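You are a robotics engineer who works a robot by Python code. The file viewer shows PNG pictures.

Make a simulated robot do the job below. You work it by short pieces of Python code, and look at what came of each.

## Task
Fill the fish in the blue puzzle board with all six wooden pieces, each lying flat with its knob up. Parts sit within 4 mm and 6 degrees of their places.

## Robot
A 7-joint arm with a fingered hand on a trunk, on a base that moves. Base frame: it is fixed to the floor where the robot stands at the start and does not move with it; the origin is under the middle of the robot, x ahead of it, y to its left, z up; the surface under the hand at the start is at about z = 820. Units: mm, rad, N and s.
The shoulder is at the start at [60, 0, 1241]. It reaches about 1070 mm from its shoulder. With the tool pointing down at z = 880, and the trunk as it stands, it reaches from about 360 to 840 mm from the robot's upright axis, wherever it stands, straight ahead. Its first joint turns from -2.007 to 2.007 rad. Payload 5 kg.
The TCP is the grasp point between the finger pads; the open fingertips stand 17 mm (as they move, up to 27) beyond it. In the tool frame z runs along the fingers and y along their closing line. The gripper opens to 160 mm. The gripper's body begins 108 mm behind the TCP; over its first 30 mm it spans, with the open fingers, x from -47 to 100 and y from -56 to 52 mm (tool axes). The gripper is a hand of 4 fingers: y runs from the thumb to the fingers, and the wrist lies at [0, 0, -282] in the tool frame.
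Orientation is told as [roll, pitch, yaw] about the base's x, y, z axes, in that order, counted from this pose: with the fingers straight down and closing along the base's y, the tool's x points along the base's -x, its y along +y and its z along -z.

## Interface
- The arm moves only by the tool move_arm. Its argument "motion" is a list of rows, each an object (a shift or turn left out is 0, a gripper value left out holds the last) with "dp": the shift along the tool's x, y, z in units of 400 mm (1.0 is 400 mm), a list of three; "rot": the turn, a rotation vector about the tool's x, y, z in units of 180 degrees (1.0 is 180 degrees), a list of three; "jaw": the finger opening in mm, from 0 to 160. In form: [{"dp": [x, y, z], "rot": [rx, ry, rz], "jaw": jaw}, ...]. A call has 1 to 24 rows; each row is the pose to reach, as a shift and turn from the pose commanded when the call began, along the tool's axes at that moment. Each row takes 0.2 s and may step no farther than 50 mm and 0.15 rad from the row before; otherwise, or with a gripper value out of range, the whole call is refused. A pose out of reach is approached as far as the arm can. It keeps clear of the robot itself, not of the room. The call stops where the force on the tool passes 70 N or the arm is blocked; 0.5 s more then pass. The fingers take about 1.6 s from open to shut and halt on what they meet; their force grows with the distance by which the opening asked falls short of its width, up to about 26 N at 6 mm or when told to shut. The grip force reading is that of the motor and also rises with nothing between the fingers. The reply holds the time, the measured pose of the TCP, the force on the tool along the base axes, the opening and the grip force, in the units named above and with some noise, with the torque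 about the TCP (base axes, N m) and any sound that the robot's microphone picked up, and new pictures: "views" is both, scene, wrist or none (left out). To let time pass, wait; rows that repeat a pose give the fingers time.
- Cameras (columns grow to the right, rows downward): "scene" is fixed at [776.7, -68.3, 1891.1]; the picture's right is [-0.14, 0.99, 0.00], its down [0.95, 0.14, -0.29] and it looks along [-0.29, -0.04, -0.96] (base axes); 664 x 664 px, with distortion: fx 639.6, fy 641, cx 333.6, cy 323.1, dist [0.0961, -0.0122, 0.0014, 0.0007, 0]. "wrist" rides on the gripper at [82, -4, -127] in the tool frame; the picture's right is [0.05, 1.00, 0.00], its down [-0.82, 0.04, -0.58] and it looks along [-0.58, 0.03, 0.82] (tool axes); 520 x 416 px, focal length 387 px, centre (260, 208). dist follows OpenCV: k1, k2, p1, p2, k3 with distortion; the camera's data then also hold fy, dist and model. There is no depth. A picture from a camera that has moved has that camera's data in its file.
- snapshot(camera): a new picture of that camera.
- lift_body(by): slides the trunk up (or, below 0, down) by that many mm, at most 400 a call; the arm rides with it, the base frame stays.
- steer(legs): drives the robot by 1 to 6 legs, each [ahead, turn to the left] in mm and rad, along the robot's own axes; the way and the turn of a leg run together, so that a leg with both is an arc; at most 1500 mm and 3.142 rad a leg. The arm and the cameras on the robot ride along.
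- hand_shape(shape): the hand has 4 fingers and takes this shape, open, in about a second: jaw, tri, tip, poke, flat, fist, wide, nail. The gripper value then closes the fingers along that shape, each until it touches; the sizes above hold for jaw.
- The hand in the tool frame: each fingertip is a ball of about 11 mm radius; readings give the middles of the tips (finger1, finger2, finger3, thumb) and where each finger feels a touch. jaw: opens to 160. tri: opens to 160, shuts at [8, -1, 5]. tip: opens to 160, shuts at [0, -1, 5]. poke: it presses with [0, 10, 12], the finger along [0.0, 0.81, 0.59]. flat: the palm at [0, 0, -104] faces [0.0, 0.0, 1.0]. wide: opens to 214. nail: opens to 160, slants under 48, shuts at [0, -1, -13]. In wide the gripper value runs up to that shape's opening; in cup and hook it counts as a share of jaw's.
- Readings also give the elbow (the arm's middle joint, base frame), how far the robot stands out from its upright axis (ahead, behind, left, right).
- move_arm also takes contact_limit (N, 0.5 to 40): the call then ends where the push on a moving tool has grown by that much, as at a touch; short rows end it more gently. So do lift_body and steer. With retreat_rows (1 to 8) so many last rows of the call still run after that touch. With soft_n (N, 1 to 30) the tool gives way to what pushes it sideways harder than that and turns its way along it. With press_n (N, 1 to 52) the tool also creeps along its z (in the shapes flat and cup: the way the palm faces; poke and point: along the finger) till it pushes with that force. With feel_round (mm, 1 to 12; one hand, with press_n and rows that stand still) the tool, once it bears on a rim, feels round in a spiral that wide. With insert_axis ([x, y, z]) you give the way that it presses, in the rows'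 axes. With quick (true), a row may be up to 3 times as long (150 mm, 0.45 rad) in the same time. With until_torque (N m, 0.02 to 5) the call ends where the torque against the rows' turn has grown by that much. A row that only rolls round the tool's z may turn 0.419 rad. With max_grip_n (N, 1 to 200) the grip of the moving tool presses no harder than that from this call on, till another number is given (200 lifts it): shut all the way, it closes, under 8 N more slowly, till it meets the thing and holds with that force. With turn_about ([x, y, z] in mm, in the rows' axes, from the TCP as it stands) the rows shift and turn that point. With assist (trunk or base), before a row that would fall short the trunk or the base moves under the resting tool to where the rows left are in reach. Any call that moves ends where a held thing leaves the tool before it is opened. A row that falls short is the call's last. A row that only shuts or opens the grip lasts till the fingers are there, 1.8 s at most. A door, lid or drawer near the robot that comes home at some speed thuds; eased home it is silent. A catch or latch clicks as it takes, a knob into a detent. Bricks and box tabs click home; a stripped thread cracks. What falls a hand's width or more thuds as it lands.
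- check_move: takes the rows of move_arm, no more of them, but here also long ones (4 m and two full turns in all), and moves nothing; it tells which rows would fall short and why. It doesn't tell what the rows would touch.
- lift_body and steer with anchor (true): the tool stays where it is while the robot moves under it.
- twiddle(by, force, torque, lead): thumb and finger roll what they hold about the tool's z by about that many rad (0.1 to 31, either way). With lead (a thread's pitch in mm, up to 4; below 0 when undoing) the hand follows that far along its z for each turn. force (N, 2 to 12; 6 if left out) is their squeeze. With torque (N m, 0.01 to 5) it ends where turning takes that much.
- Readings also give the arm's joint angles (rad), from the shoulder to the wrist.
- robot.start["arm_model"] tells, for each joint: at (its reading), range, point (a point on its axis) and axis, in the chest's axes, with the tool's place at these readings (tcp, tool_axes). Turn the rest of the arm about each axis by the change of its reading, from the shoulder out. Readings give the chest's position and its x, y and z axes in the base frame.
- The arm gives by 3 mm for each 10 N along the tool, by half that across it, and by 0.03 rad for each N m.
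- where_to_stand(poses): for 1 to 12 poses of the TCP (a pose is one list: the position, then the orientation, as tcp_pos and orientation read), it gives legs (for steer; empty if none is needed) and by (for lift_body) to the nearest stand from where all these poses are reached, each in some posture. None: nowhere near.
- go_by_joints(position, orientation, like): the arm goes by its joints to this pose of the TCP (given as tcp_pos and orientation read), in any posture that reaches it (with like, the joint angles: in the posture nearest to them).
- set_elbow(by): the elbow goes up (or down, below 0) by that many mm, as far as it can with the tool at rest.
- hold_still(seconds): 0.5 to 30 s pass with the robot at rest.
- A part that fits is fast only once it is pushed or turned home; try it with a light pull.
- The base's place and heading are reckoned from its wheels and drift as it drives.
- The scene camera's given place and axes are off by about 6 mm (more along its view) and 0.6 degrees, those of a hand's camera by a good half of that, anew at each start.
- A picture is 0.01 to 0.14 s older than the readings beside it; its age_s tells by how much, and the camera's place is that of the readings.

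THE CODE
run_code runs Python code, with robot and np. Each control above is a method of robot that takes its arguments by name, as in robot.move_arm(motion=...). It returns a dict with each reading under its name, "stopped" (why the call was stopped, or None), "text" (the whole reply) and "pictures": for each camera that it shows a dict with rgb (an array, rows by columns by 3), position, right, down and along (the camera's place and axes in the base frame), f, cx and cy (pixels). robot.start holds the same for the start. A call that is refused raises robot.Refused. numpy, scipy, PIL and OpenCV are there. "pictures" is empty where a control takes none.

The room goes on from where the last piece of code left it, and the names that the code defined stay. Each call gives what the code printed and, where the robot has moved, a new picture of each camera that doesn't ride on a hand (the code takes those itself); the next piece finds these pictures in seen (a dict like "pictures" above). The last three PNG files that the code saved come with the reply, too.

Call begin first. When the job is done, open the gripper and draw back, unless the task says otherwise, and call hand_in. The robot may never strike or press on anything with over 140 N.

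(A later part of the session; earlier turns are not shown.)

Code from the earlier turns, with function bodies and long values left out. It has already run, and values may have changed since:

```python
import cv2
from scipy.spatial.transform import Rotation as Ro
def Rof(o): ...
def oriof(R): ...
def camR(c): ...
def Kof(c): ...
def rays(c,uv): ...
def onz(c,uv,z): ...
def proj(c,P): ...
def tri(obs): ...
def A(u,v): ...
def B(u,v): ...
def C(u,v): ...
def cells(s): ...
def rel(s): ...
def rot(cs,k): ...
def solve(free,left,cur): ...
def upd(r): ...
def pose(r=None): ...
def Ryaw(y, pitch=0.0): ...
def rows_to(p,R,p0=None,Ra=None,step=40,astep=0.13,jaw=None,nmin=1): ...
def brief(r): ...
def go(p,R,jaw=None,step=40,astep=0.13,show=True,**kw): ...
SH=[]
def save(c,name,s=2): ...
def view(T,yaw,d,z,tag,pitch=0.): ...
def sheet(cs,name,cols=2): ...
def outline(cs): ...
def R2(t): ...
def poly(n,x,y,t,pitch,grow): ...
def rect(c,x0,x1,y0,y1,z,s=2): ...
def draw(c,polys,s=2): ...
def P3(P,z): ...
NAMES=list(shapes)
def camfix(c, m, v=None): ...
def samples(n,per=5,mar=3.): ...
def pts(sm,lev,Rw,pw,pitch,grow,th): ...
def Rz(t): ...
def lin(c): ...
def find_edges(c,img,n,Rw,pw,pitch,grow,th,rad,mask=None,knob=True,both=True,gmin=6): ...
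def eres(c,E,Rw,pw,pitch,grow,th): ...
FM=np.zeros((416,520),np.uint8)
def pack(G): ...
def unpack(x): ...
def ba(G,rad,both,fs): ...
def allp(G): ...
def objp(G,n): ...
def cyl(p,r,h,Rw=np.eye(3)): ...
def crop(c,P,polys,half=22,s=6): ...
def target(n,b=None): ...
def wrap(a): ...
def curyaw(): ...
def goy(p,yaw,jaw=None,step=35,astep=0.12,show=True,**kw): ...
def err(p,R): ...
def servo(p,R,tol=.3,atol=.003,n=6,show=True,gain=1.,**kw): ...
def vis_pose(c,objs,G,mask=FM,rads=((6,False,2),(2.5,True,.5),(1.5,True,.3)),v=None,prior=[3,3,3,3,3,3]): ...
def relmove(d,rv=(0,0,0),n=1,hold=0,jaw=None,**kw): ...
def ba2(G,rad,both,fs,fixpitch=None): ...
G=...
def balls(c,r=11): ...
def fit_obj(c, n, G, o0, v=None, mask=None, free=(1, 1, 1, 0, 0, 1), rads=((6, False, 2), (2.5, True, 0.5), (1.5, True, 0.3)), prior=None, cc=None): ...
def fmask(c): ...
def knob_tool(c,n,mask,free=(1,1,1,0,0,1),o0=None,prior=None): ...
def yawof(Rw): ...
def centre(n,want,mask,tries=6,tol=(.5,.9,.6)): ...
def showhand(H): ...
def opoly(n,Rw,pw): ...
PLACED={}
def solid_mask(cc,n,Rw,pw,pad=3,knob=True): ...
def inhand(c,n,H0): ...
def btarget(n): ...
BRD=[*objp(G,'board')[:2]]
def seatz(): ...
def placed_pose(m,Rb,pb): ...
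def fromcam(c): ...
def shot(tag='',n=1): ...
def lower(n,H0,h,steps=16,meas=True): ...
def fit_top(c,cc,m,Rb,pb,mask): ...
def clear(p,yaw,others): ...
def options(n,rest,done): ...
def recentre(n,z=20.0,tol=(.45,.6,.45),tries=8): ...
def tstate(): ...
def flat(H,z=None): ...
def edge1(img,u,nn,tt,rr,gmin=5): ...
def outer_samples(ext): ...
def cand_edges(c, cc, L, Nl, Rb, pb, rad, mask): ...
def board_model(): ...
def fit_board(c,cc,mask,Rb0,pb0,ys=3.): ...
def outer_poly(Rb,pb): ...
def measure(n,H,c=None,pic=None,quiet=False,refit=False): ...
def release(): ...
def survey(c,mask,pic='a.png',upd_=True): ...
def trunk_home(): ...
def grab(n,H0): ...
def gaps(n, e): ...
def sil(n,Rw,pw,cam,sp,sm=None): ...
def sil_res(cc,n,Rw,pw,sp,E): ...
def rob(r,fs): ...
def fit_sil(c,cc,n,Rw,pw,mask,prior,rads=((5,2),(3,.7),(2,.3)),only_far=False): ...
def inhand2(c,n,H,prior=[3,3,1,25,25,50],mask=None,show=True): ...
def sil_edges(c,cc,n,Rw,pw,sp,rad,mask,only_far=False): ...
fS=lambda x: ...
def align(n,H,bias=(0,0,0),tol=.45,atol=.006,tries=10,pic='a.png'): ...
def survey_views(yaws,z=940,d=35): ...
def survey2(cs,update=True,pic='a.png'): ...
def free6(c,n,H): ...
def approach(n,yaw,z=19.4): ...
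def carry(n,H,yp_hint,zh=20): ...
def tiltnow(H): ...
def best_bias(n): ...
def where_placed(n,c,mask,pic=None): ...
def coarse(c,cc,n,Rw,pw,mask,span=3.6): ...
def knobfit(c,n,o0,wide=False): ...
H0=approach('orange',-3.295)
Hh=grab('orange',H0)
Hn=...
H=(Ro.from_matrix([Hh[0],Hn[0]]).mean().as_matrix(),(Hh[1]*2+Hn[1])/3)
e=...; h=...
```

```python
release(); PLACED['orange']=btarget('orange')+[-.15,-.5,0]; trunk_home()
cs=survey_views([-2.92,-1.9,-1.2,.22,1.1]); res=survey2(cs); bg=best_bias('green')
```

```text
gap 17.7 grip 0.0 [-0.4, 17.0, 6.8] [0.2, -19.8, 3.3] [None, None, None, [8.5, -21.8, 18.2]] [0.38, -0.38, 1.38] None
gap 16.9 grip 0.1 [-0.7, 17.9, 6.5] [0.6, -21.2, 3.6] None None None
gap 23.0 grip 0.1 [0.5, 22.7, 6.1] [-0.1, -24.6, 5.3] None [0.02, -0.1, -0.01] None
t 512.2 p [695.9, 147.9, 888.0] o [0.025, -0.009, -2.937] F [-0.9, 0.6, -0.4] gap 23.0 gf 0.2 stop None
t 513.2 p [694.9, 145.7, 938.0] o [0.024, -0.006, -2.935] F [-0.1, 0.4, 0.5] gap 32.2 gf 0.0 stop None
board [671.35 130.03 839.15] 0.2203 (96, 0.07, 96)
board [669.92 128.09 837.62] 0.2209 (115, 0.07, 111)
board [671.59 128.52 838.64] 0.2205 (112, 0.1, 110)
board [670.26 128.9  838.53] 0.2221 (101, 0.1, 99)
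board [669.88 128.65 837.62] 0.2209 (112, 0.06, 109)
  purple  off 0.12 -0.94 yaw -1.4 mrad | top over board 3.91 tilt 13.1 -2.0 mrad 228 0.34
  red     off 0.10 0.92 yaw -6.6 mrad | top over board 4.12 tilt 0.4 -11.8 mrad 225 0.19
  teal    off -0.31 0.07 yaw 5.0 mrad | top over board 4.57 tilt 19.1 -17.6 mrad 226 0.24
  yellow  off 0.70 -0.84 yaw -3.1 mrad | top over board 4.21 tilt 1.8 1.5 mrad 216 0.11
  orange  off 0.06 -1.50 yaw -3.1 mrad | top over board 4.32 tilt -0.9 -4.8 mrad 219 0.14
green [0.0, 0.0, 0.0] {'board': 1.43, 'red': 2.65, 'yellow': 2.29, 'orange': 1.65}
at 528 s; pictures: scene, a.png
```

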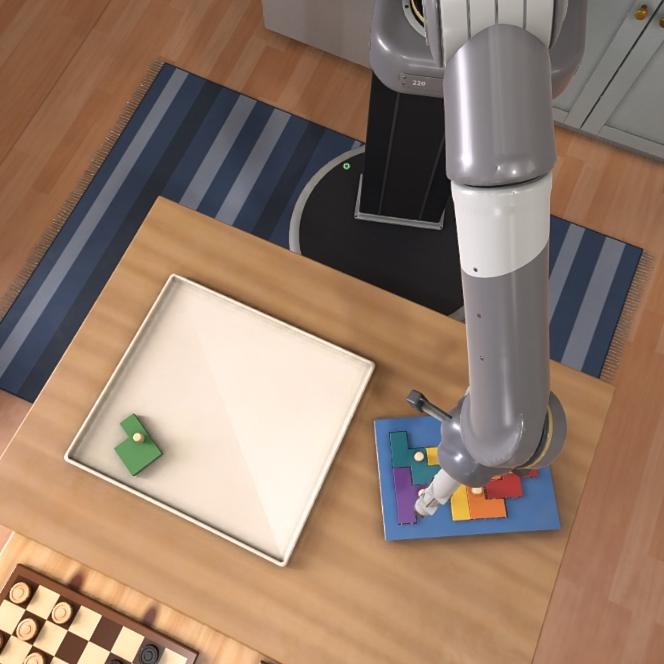

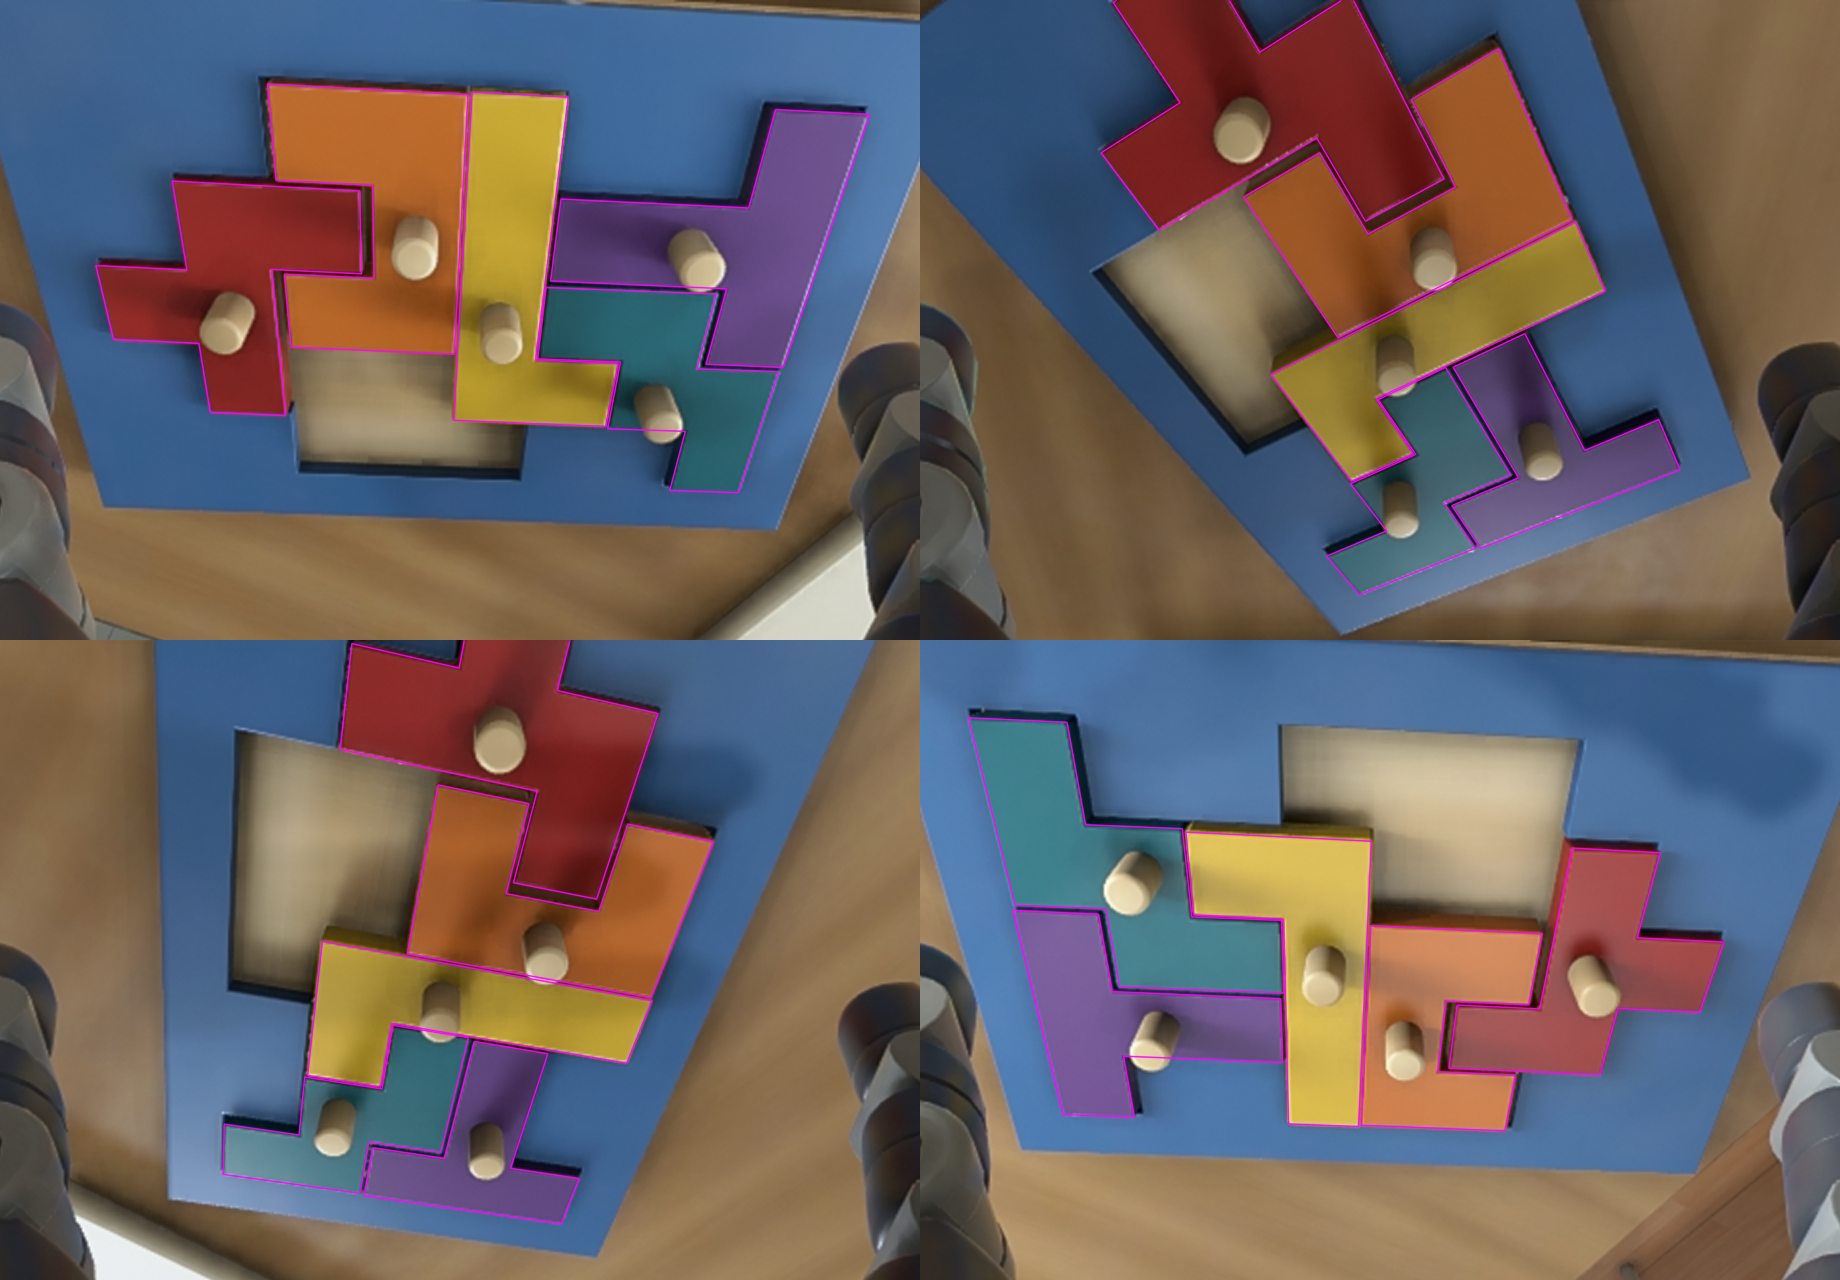

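```python
H0=approach('green',-1.562)
```

```text
t 534.9 p [692.5, -391.2, 934.9] o [0.002, 0.002, -1.563] F [0.1, -0.8, -0.6] gap 34.6 gf 0.0 stop None
t 537.0 p [692.8, -391.2, 878.1] o [-0.003, 0.001, -1.565] F [0.2, 0.5, -0.2] gap 34.6 gf 0.0 stop None
  knob in tool [ 0.52 -0.72 40.94] pw [ 692.9  -390.21  835.86] 0.8153 (56, 0.1, 49)
  knob in tool [ 0.34 -0.92 22.36] (51, 0.06, 47)
  knob in tool [ 0.35 -0.93 19.59] (51, 0.08, 45)
gap 34.6 grip 0.0 [-0.3, 26.9, 5.5] [0.0, -29.4, 3.8] None [-0.21, -0.07, -0.08] None
at 540 s; pictures: scene, a.png
```

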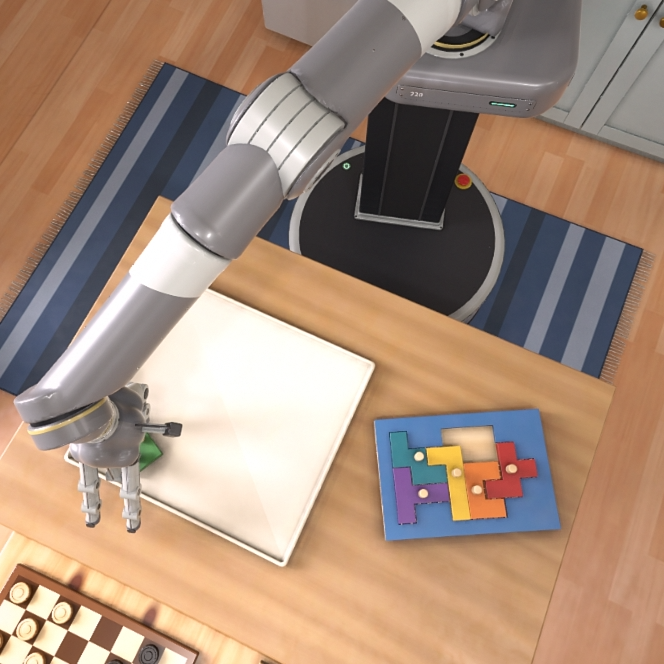

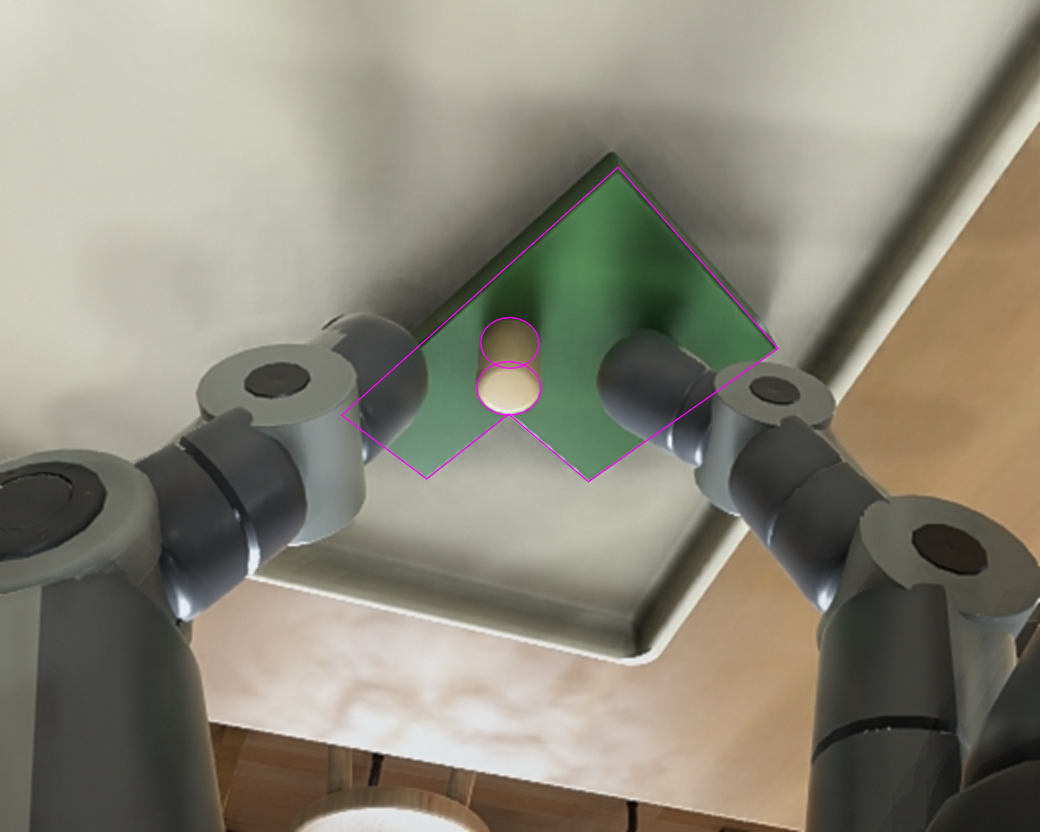

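```python
showhand(H0); Hh=grab('green',H0)
```

```text
in hand [ 0.35 -0.93 19.59] yaw 2.3786 tilt [ 0.38 -1.42]
gap 11.2 grip 7.8 [0.0, 14.2, 6.9] [0.4, -18.0, 4.2] [None, [0.2, 6.2, 5.8], None, [-0.3, -6.9, 4.0]] [0.05, 0.1, 0.03] None
gap 11.3 grip 11.2 [0.0, 13.9, 5.2] [0.5, -17.6, 2.3] [None, [-0.2, 6.2, 5.4], None, [-0.7, -6.8, 4.3]] [-0.27, -0.34, 0.35] None
x in hand [ 0.29 -0.1  19.84] yaw 2.3688 tilt [-3.87  2.81] (41, 0.08, 34)
gap 11.3 grip 11.0 [0.0, 13.9, 5.2] [0.5, -17.6, 2.3] [None, [-0.4, 6.6, 5.9], None, [0.0, -7.0, 3.5]] [-0.42, 0.17, 0.09] None
x in hand [ 0.02 -0.36 20.69] yaw 2.3718 tilt [-0.15 -0.08] (40, 0.08, 31)
gap 11.3 grip 11.1 [-0.5, 13.9, 5.7] [0.5, -17.6, 2.3] [None, [0.3, 7.0, 4.9], None, [-0.7, -6.7, 3.8]] [0.13, -0.13, -0.33] None
x in hand [ 1.09 -1.84 20.68] yaw 2.3759 tilt [12.39 -2.62] (40, 0.24, 26)
gap 11.3 grip 11.2 [-0.5, 13.9, 5.7] [0.5, -17.6, 2.3] [None, [-0.1, 5.7, 5.0], None, [0.1, -7.3, 3.6]] [0.05, 0.0, -0.25] None
x in hand [-0.21 -0.45 21.09] yaw 2.3748 tilt [ -1.48 -10.87] (40, 0.07, 36)
gap 11.3 grip 11.4 [-0.5, 13.9, 5.7] [0.5, -17.6, 2.3] [None, [0.1, 6.0, 4.9], None, [0.3, -6.8, 4.3]] [-0.19, 0.08, -0.55] None
x in hand [-0.21 -0.45 21.09] yaw 2.3748 tilt [ -1.24 -10.98] (40, 0.07, 36)
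at 552 s; pictures: scene, b.png
```

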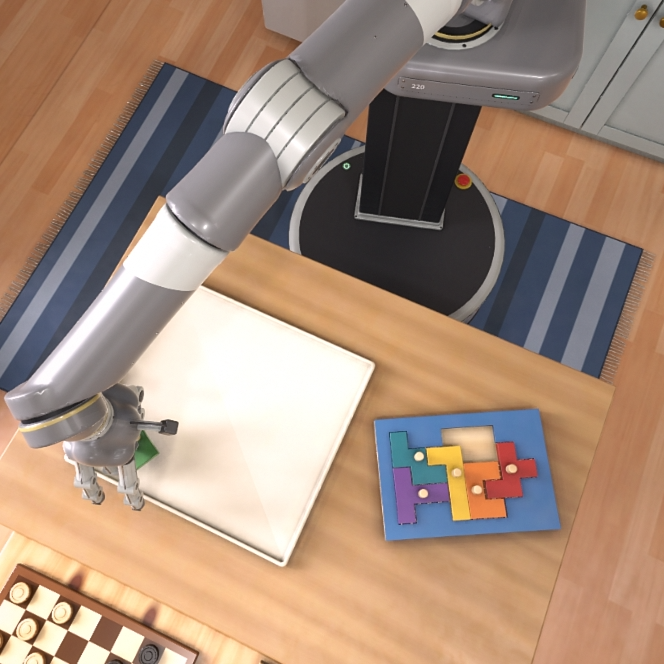

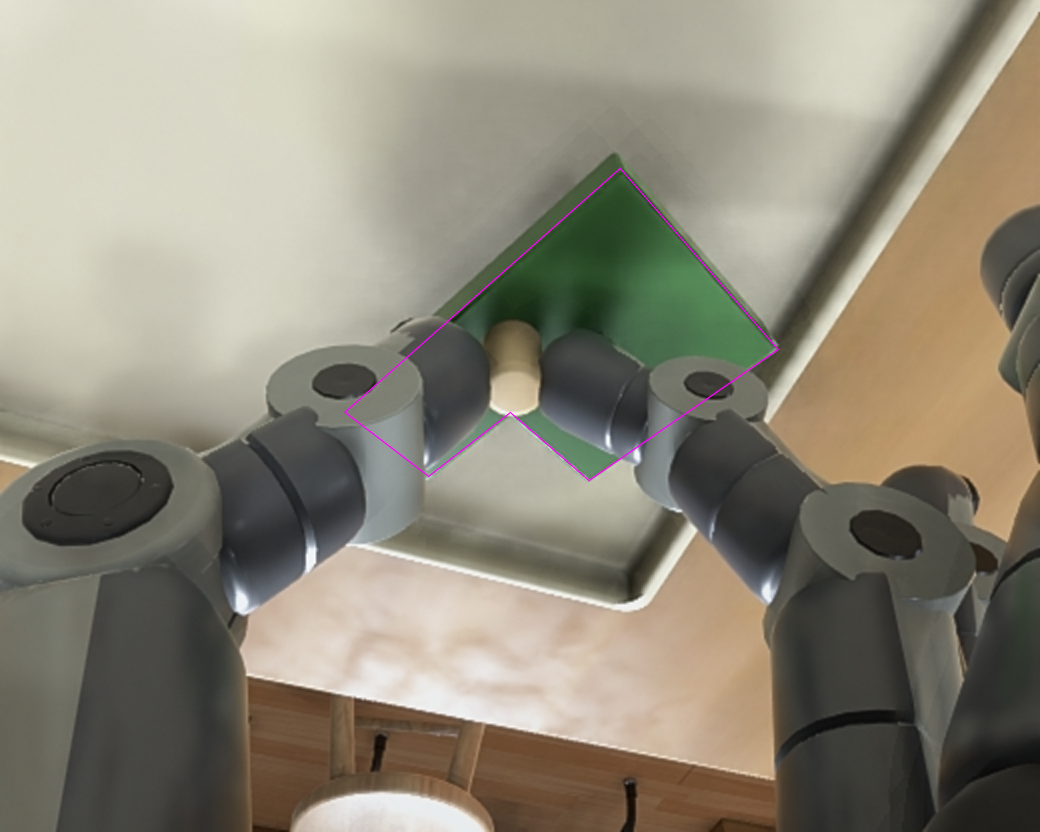

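```python
xs=[c for c in SH[-8:] if c['tag']=='x']; c0=xs[0]
r=goy([640,-290,885],-1.562,step=12); c=shot('x',3); tstate()
for cq in (c0,xs[1],xs[-1],c):
    for z in (19.,19.6,20.3,21.):
        inhand2(cq,'green',(Hh[0],np.array([.3-(z-19.6)*.55,-.3,z])),prior=[3,3,.02,30,30,50])
    print()
ims=[cv2.resize(q['rgb'][65:250,200:400],None,fx=4,fy=4,interpolation=cv2.INTER_CUBIC) for q in (c0,c)]
g0=cv2.cvtColor(ims[0],cv2.COLOR_RGB2GRAY); g1=cv2.cvtColor(ims[1],cv2.COLOR_RGB2GRAY)
sheet(ims+[np.dstack([g0,g1,g1])],'a.png',2)
```

```text
t 554.0 p [639.0, -288.4, 883.8] o [-0.002, 0.001, -1.565] F [0.5, 0.3, 0.1] gap 11.3 gf 10.5 stop None
gap 11.3 grip 10.8 [-0.5, 13.9, 5.7] [0.5, -17.6, 2.3] [None, [0.2, 5.9, 5.1], None, [-0.7, -7.9, 2.9]] [0.35, -0.02, -0.34] None
x in hand [ 0.49 -0.16 19.  ] yaw 2.3673 tilt [ 1.74 13.89] (41, 0.06, 35)
x in hand [ 0.35 -0.12 19.6 ] yaw 2.3683 tilt [-2.87  5.91] (41, 0.07, 34)
x in hand [ 0.18 -0.08 20.3 ] yaw 2.3695 tilt [-7.35 -3.5 ] (41, 0.09, 36)
x in hand [ 0.01 -0.06 21.  ] yaw 2.3704 tilt [ -9.2  -13.11] (40, 0.08, 38)

x in hand [ 0.45 -0.45 19.  ] yaw 2.3691 tilt [ 6.5  21.35] (41, 0.1, 28)
x in hand [ 0.31 -0.42 19.6 ] yaw 2.3700 tilt [ 2.66 12.79] (40, 0.1, 27)
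x in hand [ 0.12 -0.38 20.3 ] yaw 2.3715 tilt [0.72 4.19] (40, 0.08, 29)
x in hand [-0.   -0.33 21.  ] yaw 2.3712 tilt [-6.75 -4.29] (40, 0.08, 32)

x in hand [ 0.25 -0.59 19.  ] yaw 2.3728 tilt [15.54 15.1 ] (40, 0.08, 30)
x in hand [ 0.11 -0.56 19.6 ] yaw 2.3737 tilt [12.27  6.25] (40, 0.07, 30)
x in hand [-0.09 -0.53 20.3 ] yaw 2.3758 tilt [10.38 -3.58] (40, 0.11, 35)
x in hand [-0.2  -0.48 21.  ] yaw 2.3755 tilt [  1.11 -12.56] (40, 0.09, 36)

x in hand [ 0.29 -0.45 19.  ] yaw 2.3690 tilt [11.58 29.43] (41, 0.05, 35)
x in hand [ 0.15 -0.42 19.6 ] yaw 2.3696 tilt [ 6.01 21.47] (40, 0.04, 36)
x in hand [ 0.   -0.38 20.3 ] yaw 2.3702 tilt [-1.06 11.79] (40, 0.04, 39)
x in hand [-0.13 -0.36 21.  ] yaw 2.3707 tilt [-10.03   0.72] (40, 0.03, 39)
at 555 s; pictures: scene, a.png
```

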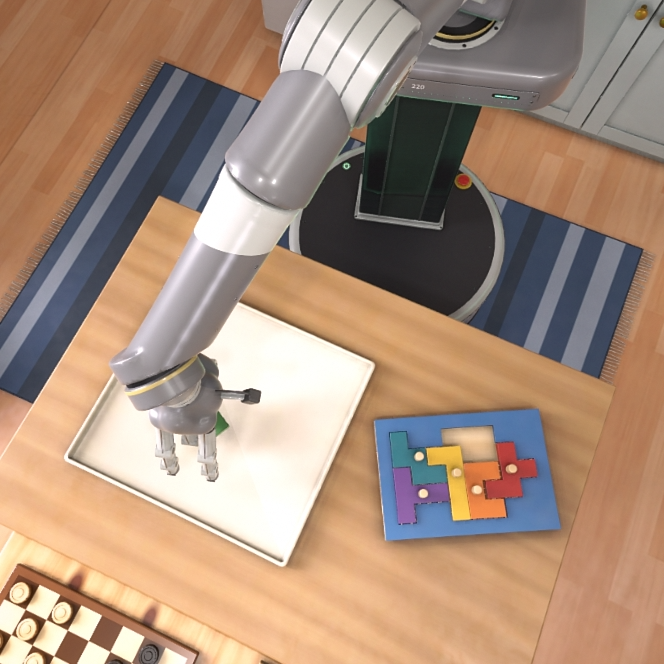

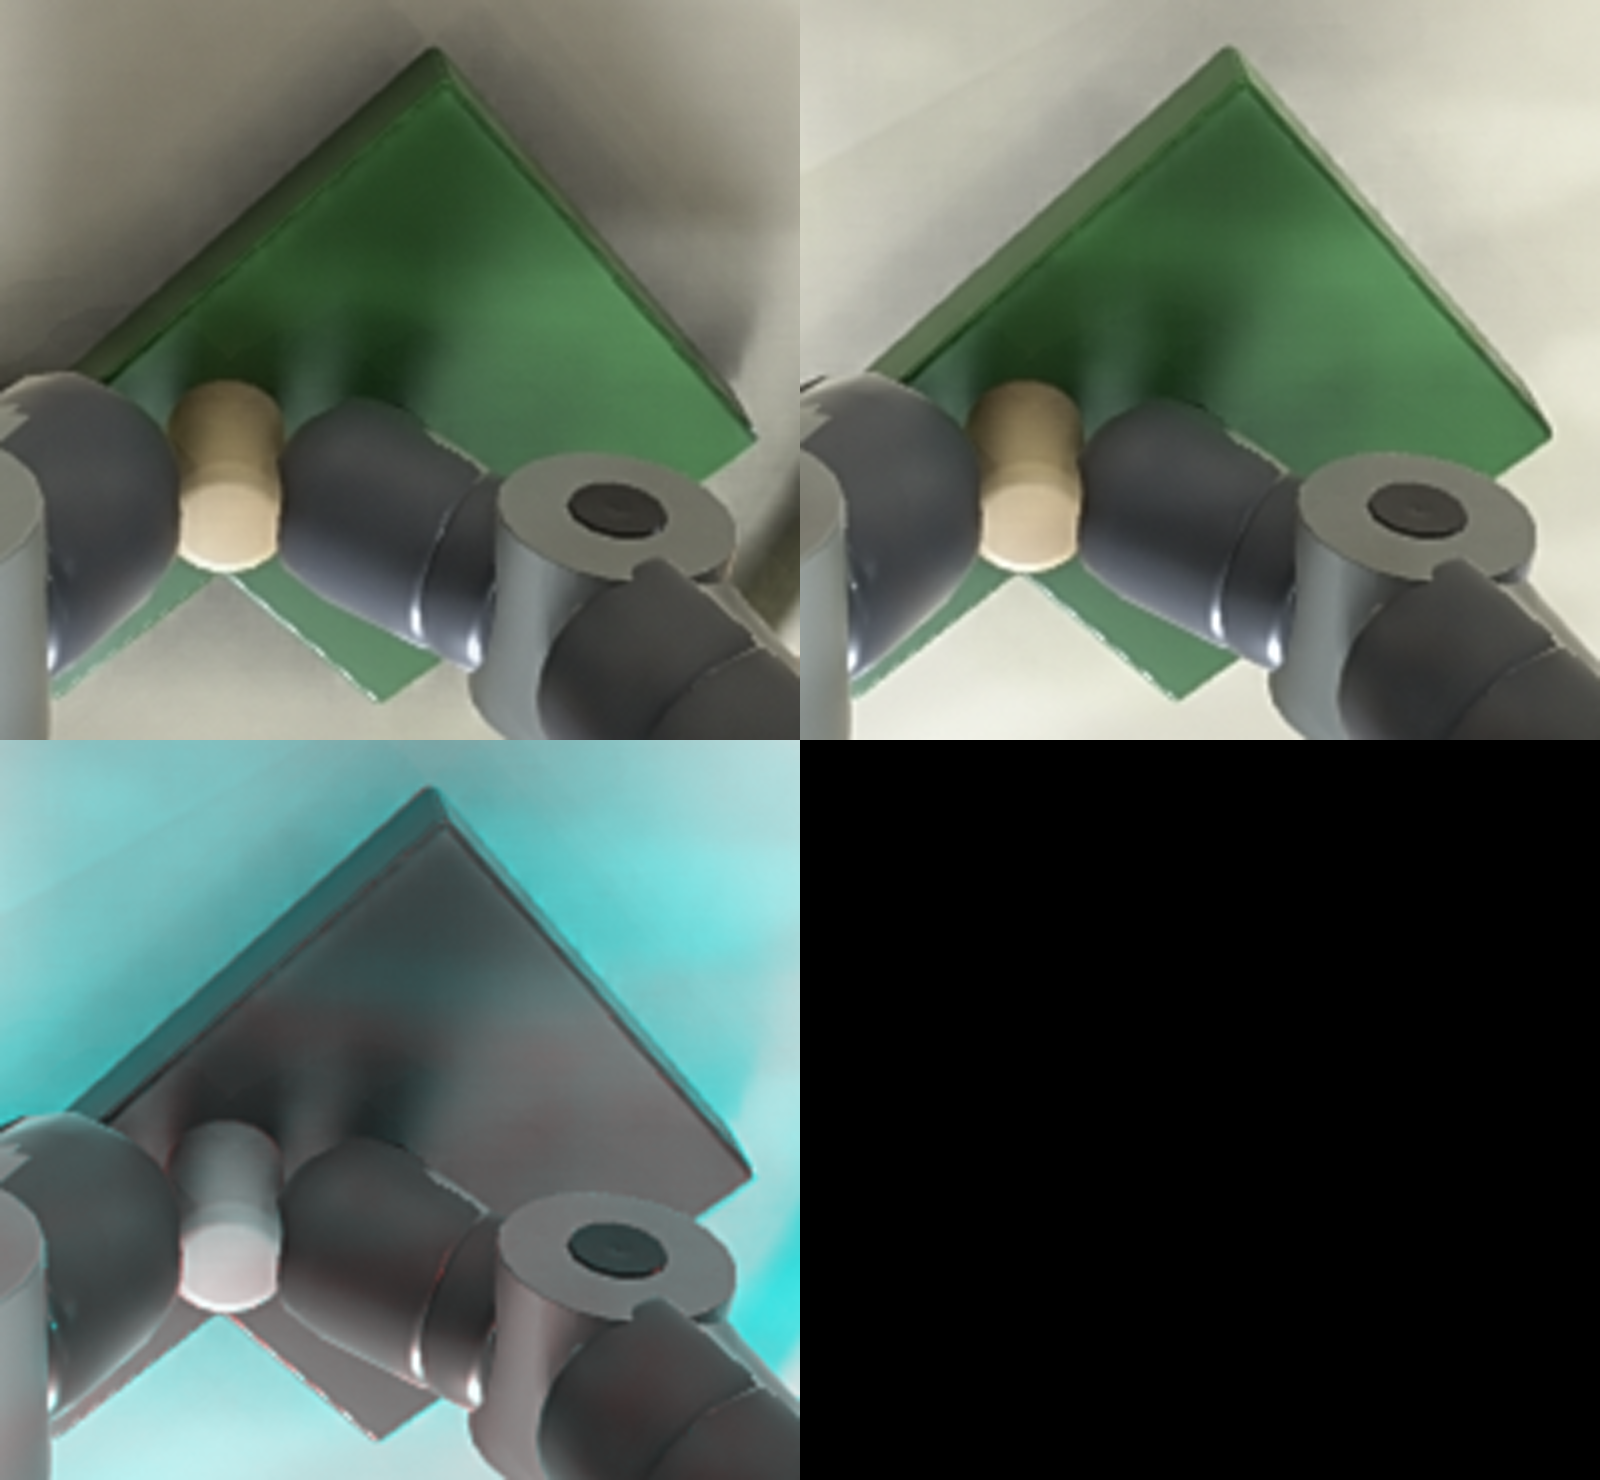

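```python
H=inhand2(c,'green',(Hh[0],np.array([.15,-.4,19.9])),prior=[3,3,.02,30,30,50])
if carry('green',H,-.587):
    e,h=align('green',H,bias=(.15,0,0),tol=.6); tiltnow(H)
    Hn=inhand2(SH[-1],'green',H,prior=[3,3,.02,20,20,50]); showhand(H)
    save(draw(camfix(SH[-1],G['m']),[opoly('green',SH[-1]['R']@H[0],SH[-1]['tcp']+SH[-1]['R']@H[1])],3)[130:850,450:1250],'b.png',1)
```

```text
x in hand [ 0.09 -0.4  19.9 ] yaw 2.3699 tilt [ 3.11 17.44] (40, 0.04, 39)
place yaw -0.5793974982632275
t 555.7 p [638.8, -290.0, 912.7] o [-0.002, 0.001, -1.565] F [0.3, -0.4, -0.5] gap 11.3 gf 10.8 stop None
t 560.5 p [611.2, 133.3, 910.9] o [0.002, -0.008, -0.575] F [-0.2, 0.4, 0.4] gap 11.4 gf 10.9 stop None
t 561.5 p [612.7, 128.4, 890.1] o [0.019, -0.003, -0.577] F [0.1, -0.1, 0.1] gap 11.4 gf 11.1 stop None
gap 11.4 grip 11.1 [0.4, 13.3, 5.2] [0.5, -17.6, 2.3] [None, [-1.1, 6.2, 4.9], None, [-0.6, -6.4, 4.2]] None None
 off -1.10 -1.36  yaw 0.6 mrad  bottom over board top 20.78 | board [671.41 128.8  838.1 ] 0.2188 (52, 0.06, 51)
 off -0.94 -0.29  yaw 1.5 mrad  bottom over board top 20.68 | board [669.78 128.23 838.57] 0.2206 (52, 0.06, 52)
 off -0.95 -0.31  yaw 1.4 mrad  bottom over board top 20.71 | board [669.79 128.26 838.54] 0.2207 (52, 0.06, 51)
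 off 0.21 -0.28  yaw 1.2 mrad  bottom over board top 20.36 | board [670.62 128.92 838.27] 0.2206 (50, 0.06, 50)
  gaps {'board': 1.13, 'red': 2.89, 'yellow': 2.03, 'orange': 1.42}
  piece tilt in base (mrad) [ 1.49 -1.29]
hover in hand [ 0.12 -0.45 19.9 ] yaw 2.3686 tilt [-7.21 14.77] (40, 0.05, 31)
  in hand [ 0.09 -0.4  19.9 ] yaw 2.3699 tilt [ 3.11 17.44]
at 565 s; pictures: scene, a.png, b.png
```

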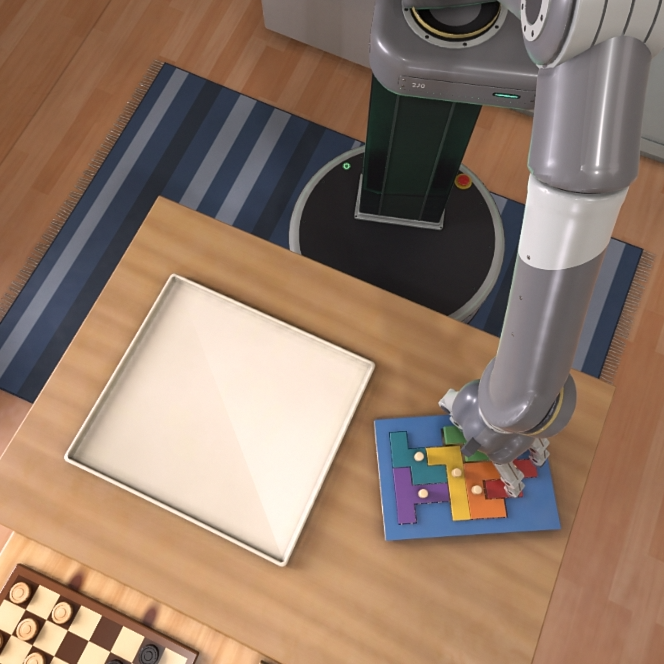

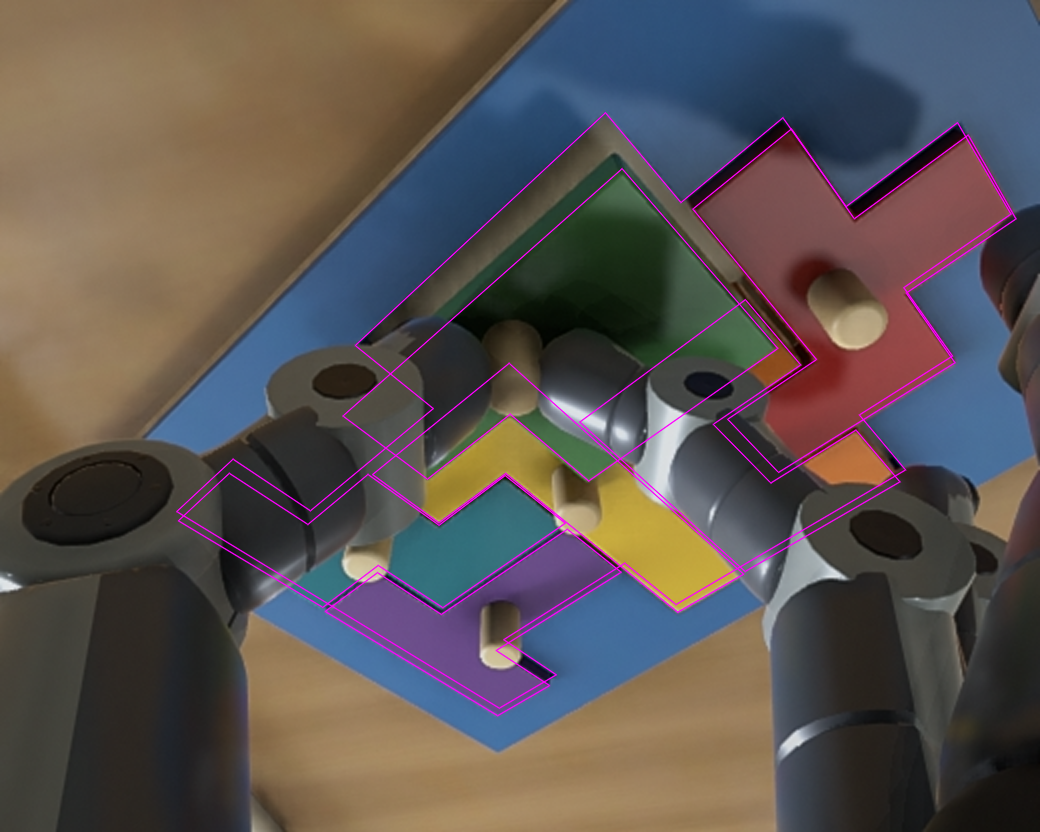

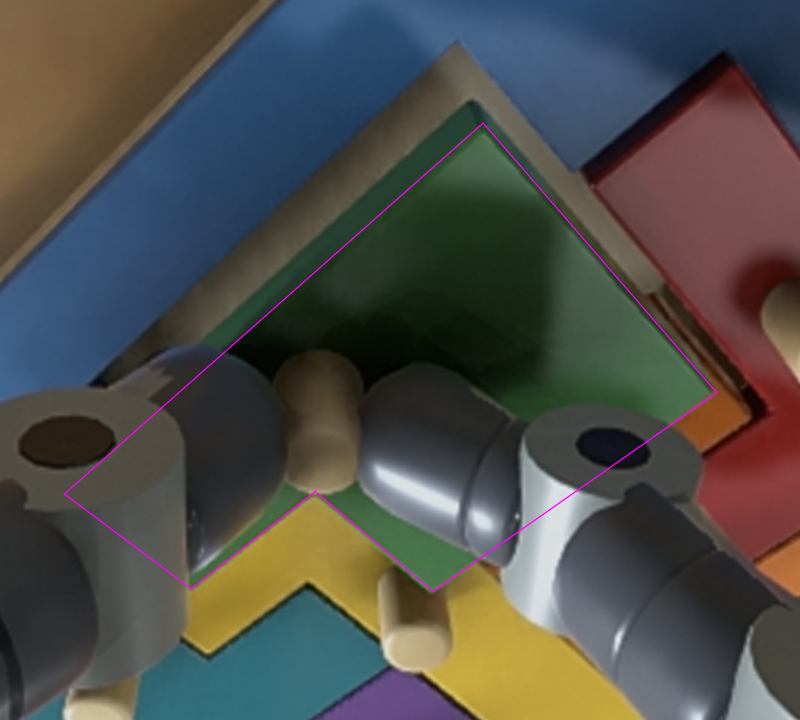

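```python
r=upd(robot.lift_body(by=-(h-7)))
e,h=align('green',H,bias=(.1,0,0))
if min(gaps('green',e).values())>.75:
    h,f=lower('green',H,h)
    e,h,Rb,pb=measure('green',H,pic='a.png'); tstate()
```

```text
off 0.42 -0.44  yaw 1.3 mrad  bottom over board top 7.07 | board [671.32 128.27 838.45] 0.2213 (53, 0.06, 52)
  gaps {'board': 0.97, 'red': 3.04, 'yellow': 1.82, 'orange': 1.21}
h 5.1 F [ 0.3   0.14 -0.05] gap 11.4 grip 10.8 
h 3.1 F [-0.05 -0.17 -0.26] gap 11.4 grip 10.4 
h 1.1 F [-0.25 -0.22 -0.66] gap 11.4 grip 10.7 
h -0.9 F [-0.11 -0.35 -0.21] gap 11.4 grip 11.0 
h -2.9 F [-0.04  0.05  0.21] gap 11.4 grip 11.3 
h -4.9 F [-0.13 -0.11 -0.26] gap 11.4 grip 11.0 
h -5.9 F [-0.16  0.23 -0.28] gap 11.4 grip 10.8 
h -6.9 F [-0.24  0.09  0.24] gap 11.4 grip 11.3 
h -7.9 F [-0.2  -0.11  0.4 ] gap 11.5 grip 10.7 
h -8.9 F [-0.22 -0.15  2.61] gap 11.5 grip 10.4 
 off 1.85 -2.17  yaw 2.1 mrad  bottom over board top -8.98 | board [668.74 131.39 839.6 ] 0.2207 (49, 0.03, 49)
gap 11.5 grip 11.1 [-0.7, 13.7, 5.2] [0.3, -15.6, 3.7] [None, [-0.1, 6.0, 4.9], None, [0.3, -8.5, 6.1]] [-0.3, 0.16, 2.44] None
at 580 s; pictures: scene, a.png
```

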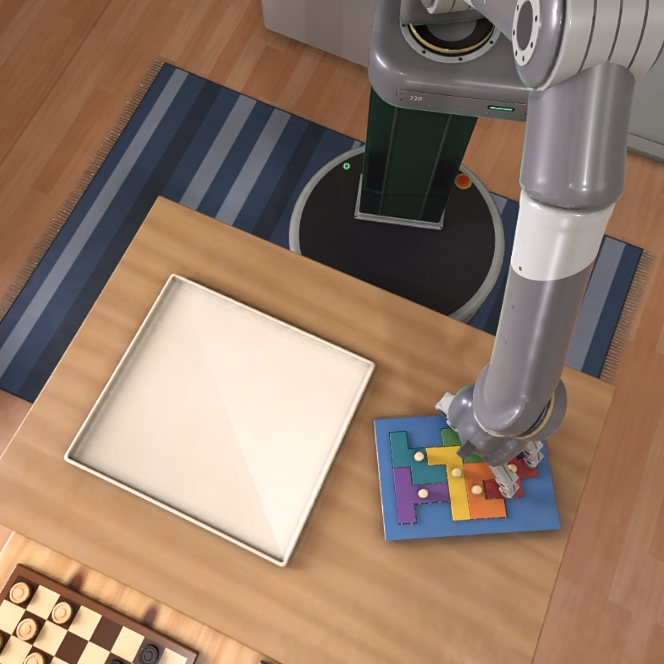

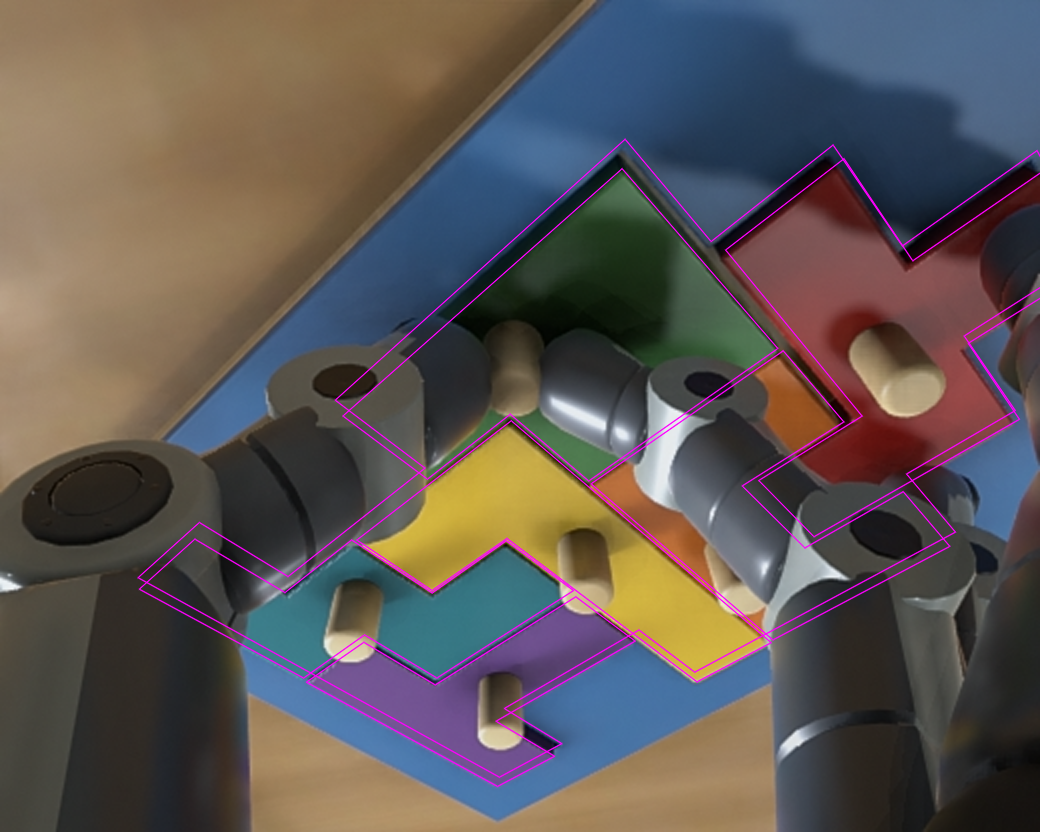

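```python
release(); PLACED['green']=btarget('green')+[.4,-.4,0]; trunk_home()
cs=survey_views([.22,1.1,-.7,-1.4,-2.1,-2.92,-3.6]); res=survey2(cs); res=survey2(cs)
# independent check of heights and positions: overlay of knobs at their nominal places
ims=[]
for c in (cs[0],cs[3],cs[5]):
    cc=camfix(c,G['m']); mk=FM.copy()
    for m in PLACED: mk=mk|solid_mask(cc,m,*placed_pose(m,*BRD),pad=2)
    Rb,pb,sb=fit_board(c,cc,mk,*BRD)
    for m in NAMES:
        p=placed_pose(m,Rb,pb)[1]; ims.append(crop(cc,p+[0,0,9],cyl(p,6.3,18),half=24,s=5))
sheet(ims,'b.png',6)
save(cs[0],'c.png',2.5)
```

```text
gap 16.1 grip 0.0 [0.1, 16.8, 6.6] [-0.5, -17.7, 2.9] [None, None, None, [-2.8, -17.0, 14.6]] [0.04, -0.06, 2.62] None
gap 16.4 grip 0.1 [-0.5, 18.3, 5.7] [-0.6, -20.3, 4.0] None None None
gap 25.8 grip 0.1 [0.4, 23.0, 6.8] [-0.7, -25.0, 3.9] None [0.18, -0.05, -0.26] None
t 585.1 p [614.4, 129.8, 894.6] o [0.018, -0.003, -0.578] F [-0.4, -0.2, -0.8] gap 25.9 gf 0.1 stop None
t 586.1 p [613.1, 128.5, 948.2] o [0.018, -0.003, -0.578] F [0.1, -0.5, 0.0] gap 35.2 gf 0.0 stop None
board [670.23 130.42 838.77] 0.2210 (77, 0.08, 77)
board [670.44 129.46 838.14] 0.2194 (90, 0.03, 89)
board [670.59 127.84 839.04] 0.2220 (101, 0.12, 100)
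board [671.28 129.7  838.05] 0.2196 (90, 0.08, 87)
board [670.56 128.47 838.34] 0.2197 (93, 0.07, 89)
board [671.5  128.94 837.62] 0.2202 (87, 0.07, 87)
board [670.66 129.18 839.01] 0.2193 (93, 0.05, 93)
  purple  off -0.05 0.27 yaw 0.5 mrad | top over board 4.25 tilt -1.2 -3.2 mrad 294 0.22
  red     off 0.29 0.87 yaw -1.9 mrad | top over board 4.27 tilt -3.5 -1.1 mrad 322 0.19
  teal    off -0.20 -0.23 yaw 2.4 mrad | top over board 4.65 tilt 32.5 -8.6 mrad 294 0.28
  yellow  off 0.63 -0.91 yaw -0.3 mrad | top over board 4.29 tilt 2.7 0.7 mrad 318 0.15
  orange  off 0.01 -1.67 yaw -4.8 mrad | top over board 4.54 tilt -3.1 -5.9 mrad 304 0.15
  green   off 1.57 -0.85 yaw -0.1 mrad | top over board 5.02 tilt -6.3 -1.2 mrad 274 0.28
board [670.29 130.43 838.75] 0.2210 (89, 0.09, 85)
board [670.48 129.46 838.13] 0.2195 (102, 0.04, 101)
board [670.58 127.84 839.04] 0.2220 (106, 0.12, 106)
board [671.26 129.71 838.07] 0.2196 (95, 0.08, 92)
board [670.56 128.47 838.35] 0.2197 (94, 0.07, 90)
board [671.5  128.94 837.62] 0.2202 (87, 0.07, 87)
board [670.66 129.2  839.02] 0.2195 (92, 0.05, 92)
  purple  off -0.06 0.26 yaw 0.3 mrad | top over board 4.25 tilt -1.1 -3.3 mrad 291 0.22
  red     off 0.29 0.87 yaw -1.6 mrad | top over board 4.27 tilt -3.7 -0.7 mrad 322 0.19
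  teal    off -0.22 -0.24 yaw 2.4 mrad | top over board 4.63 tilt 31.8 -8.9 mrad 294 0.28
  yellow  off 0.62 -0.91 yaw -0.4 mrad | top over board 4.28 tilt 2.9 0.7 mrad 318 0.15
  orange  off 0.01 -1.65 yaw -4.5 mrad | top over board 4.49 tilt -2.6 -5.8 mrad 304 0.15
  green   off 1.58 -0.82 yaw -0.3 mrad | top over board 4.99 tilt -5.9 1.5 mrad 273 0.29
at 608 s; pictures: scene, a.png, b.png, c.png
```

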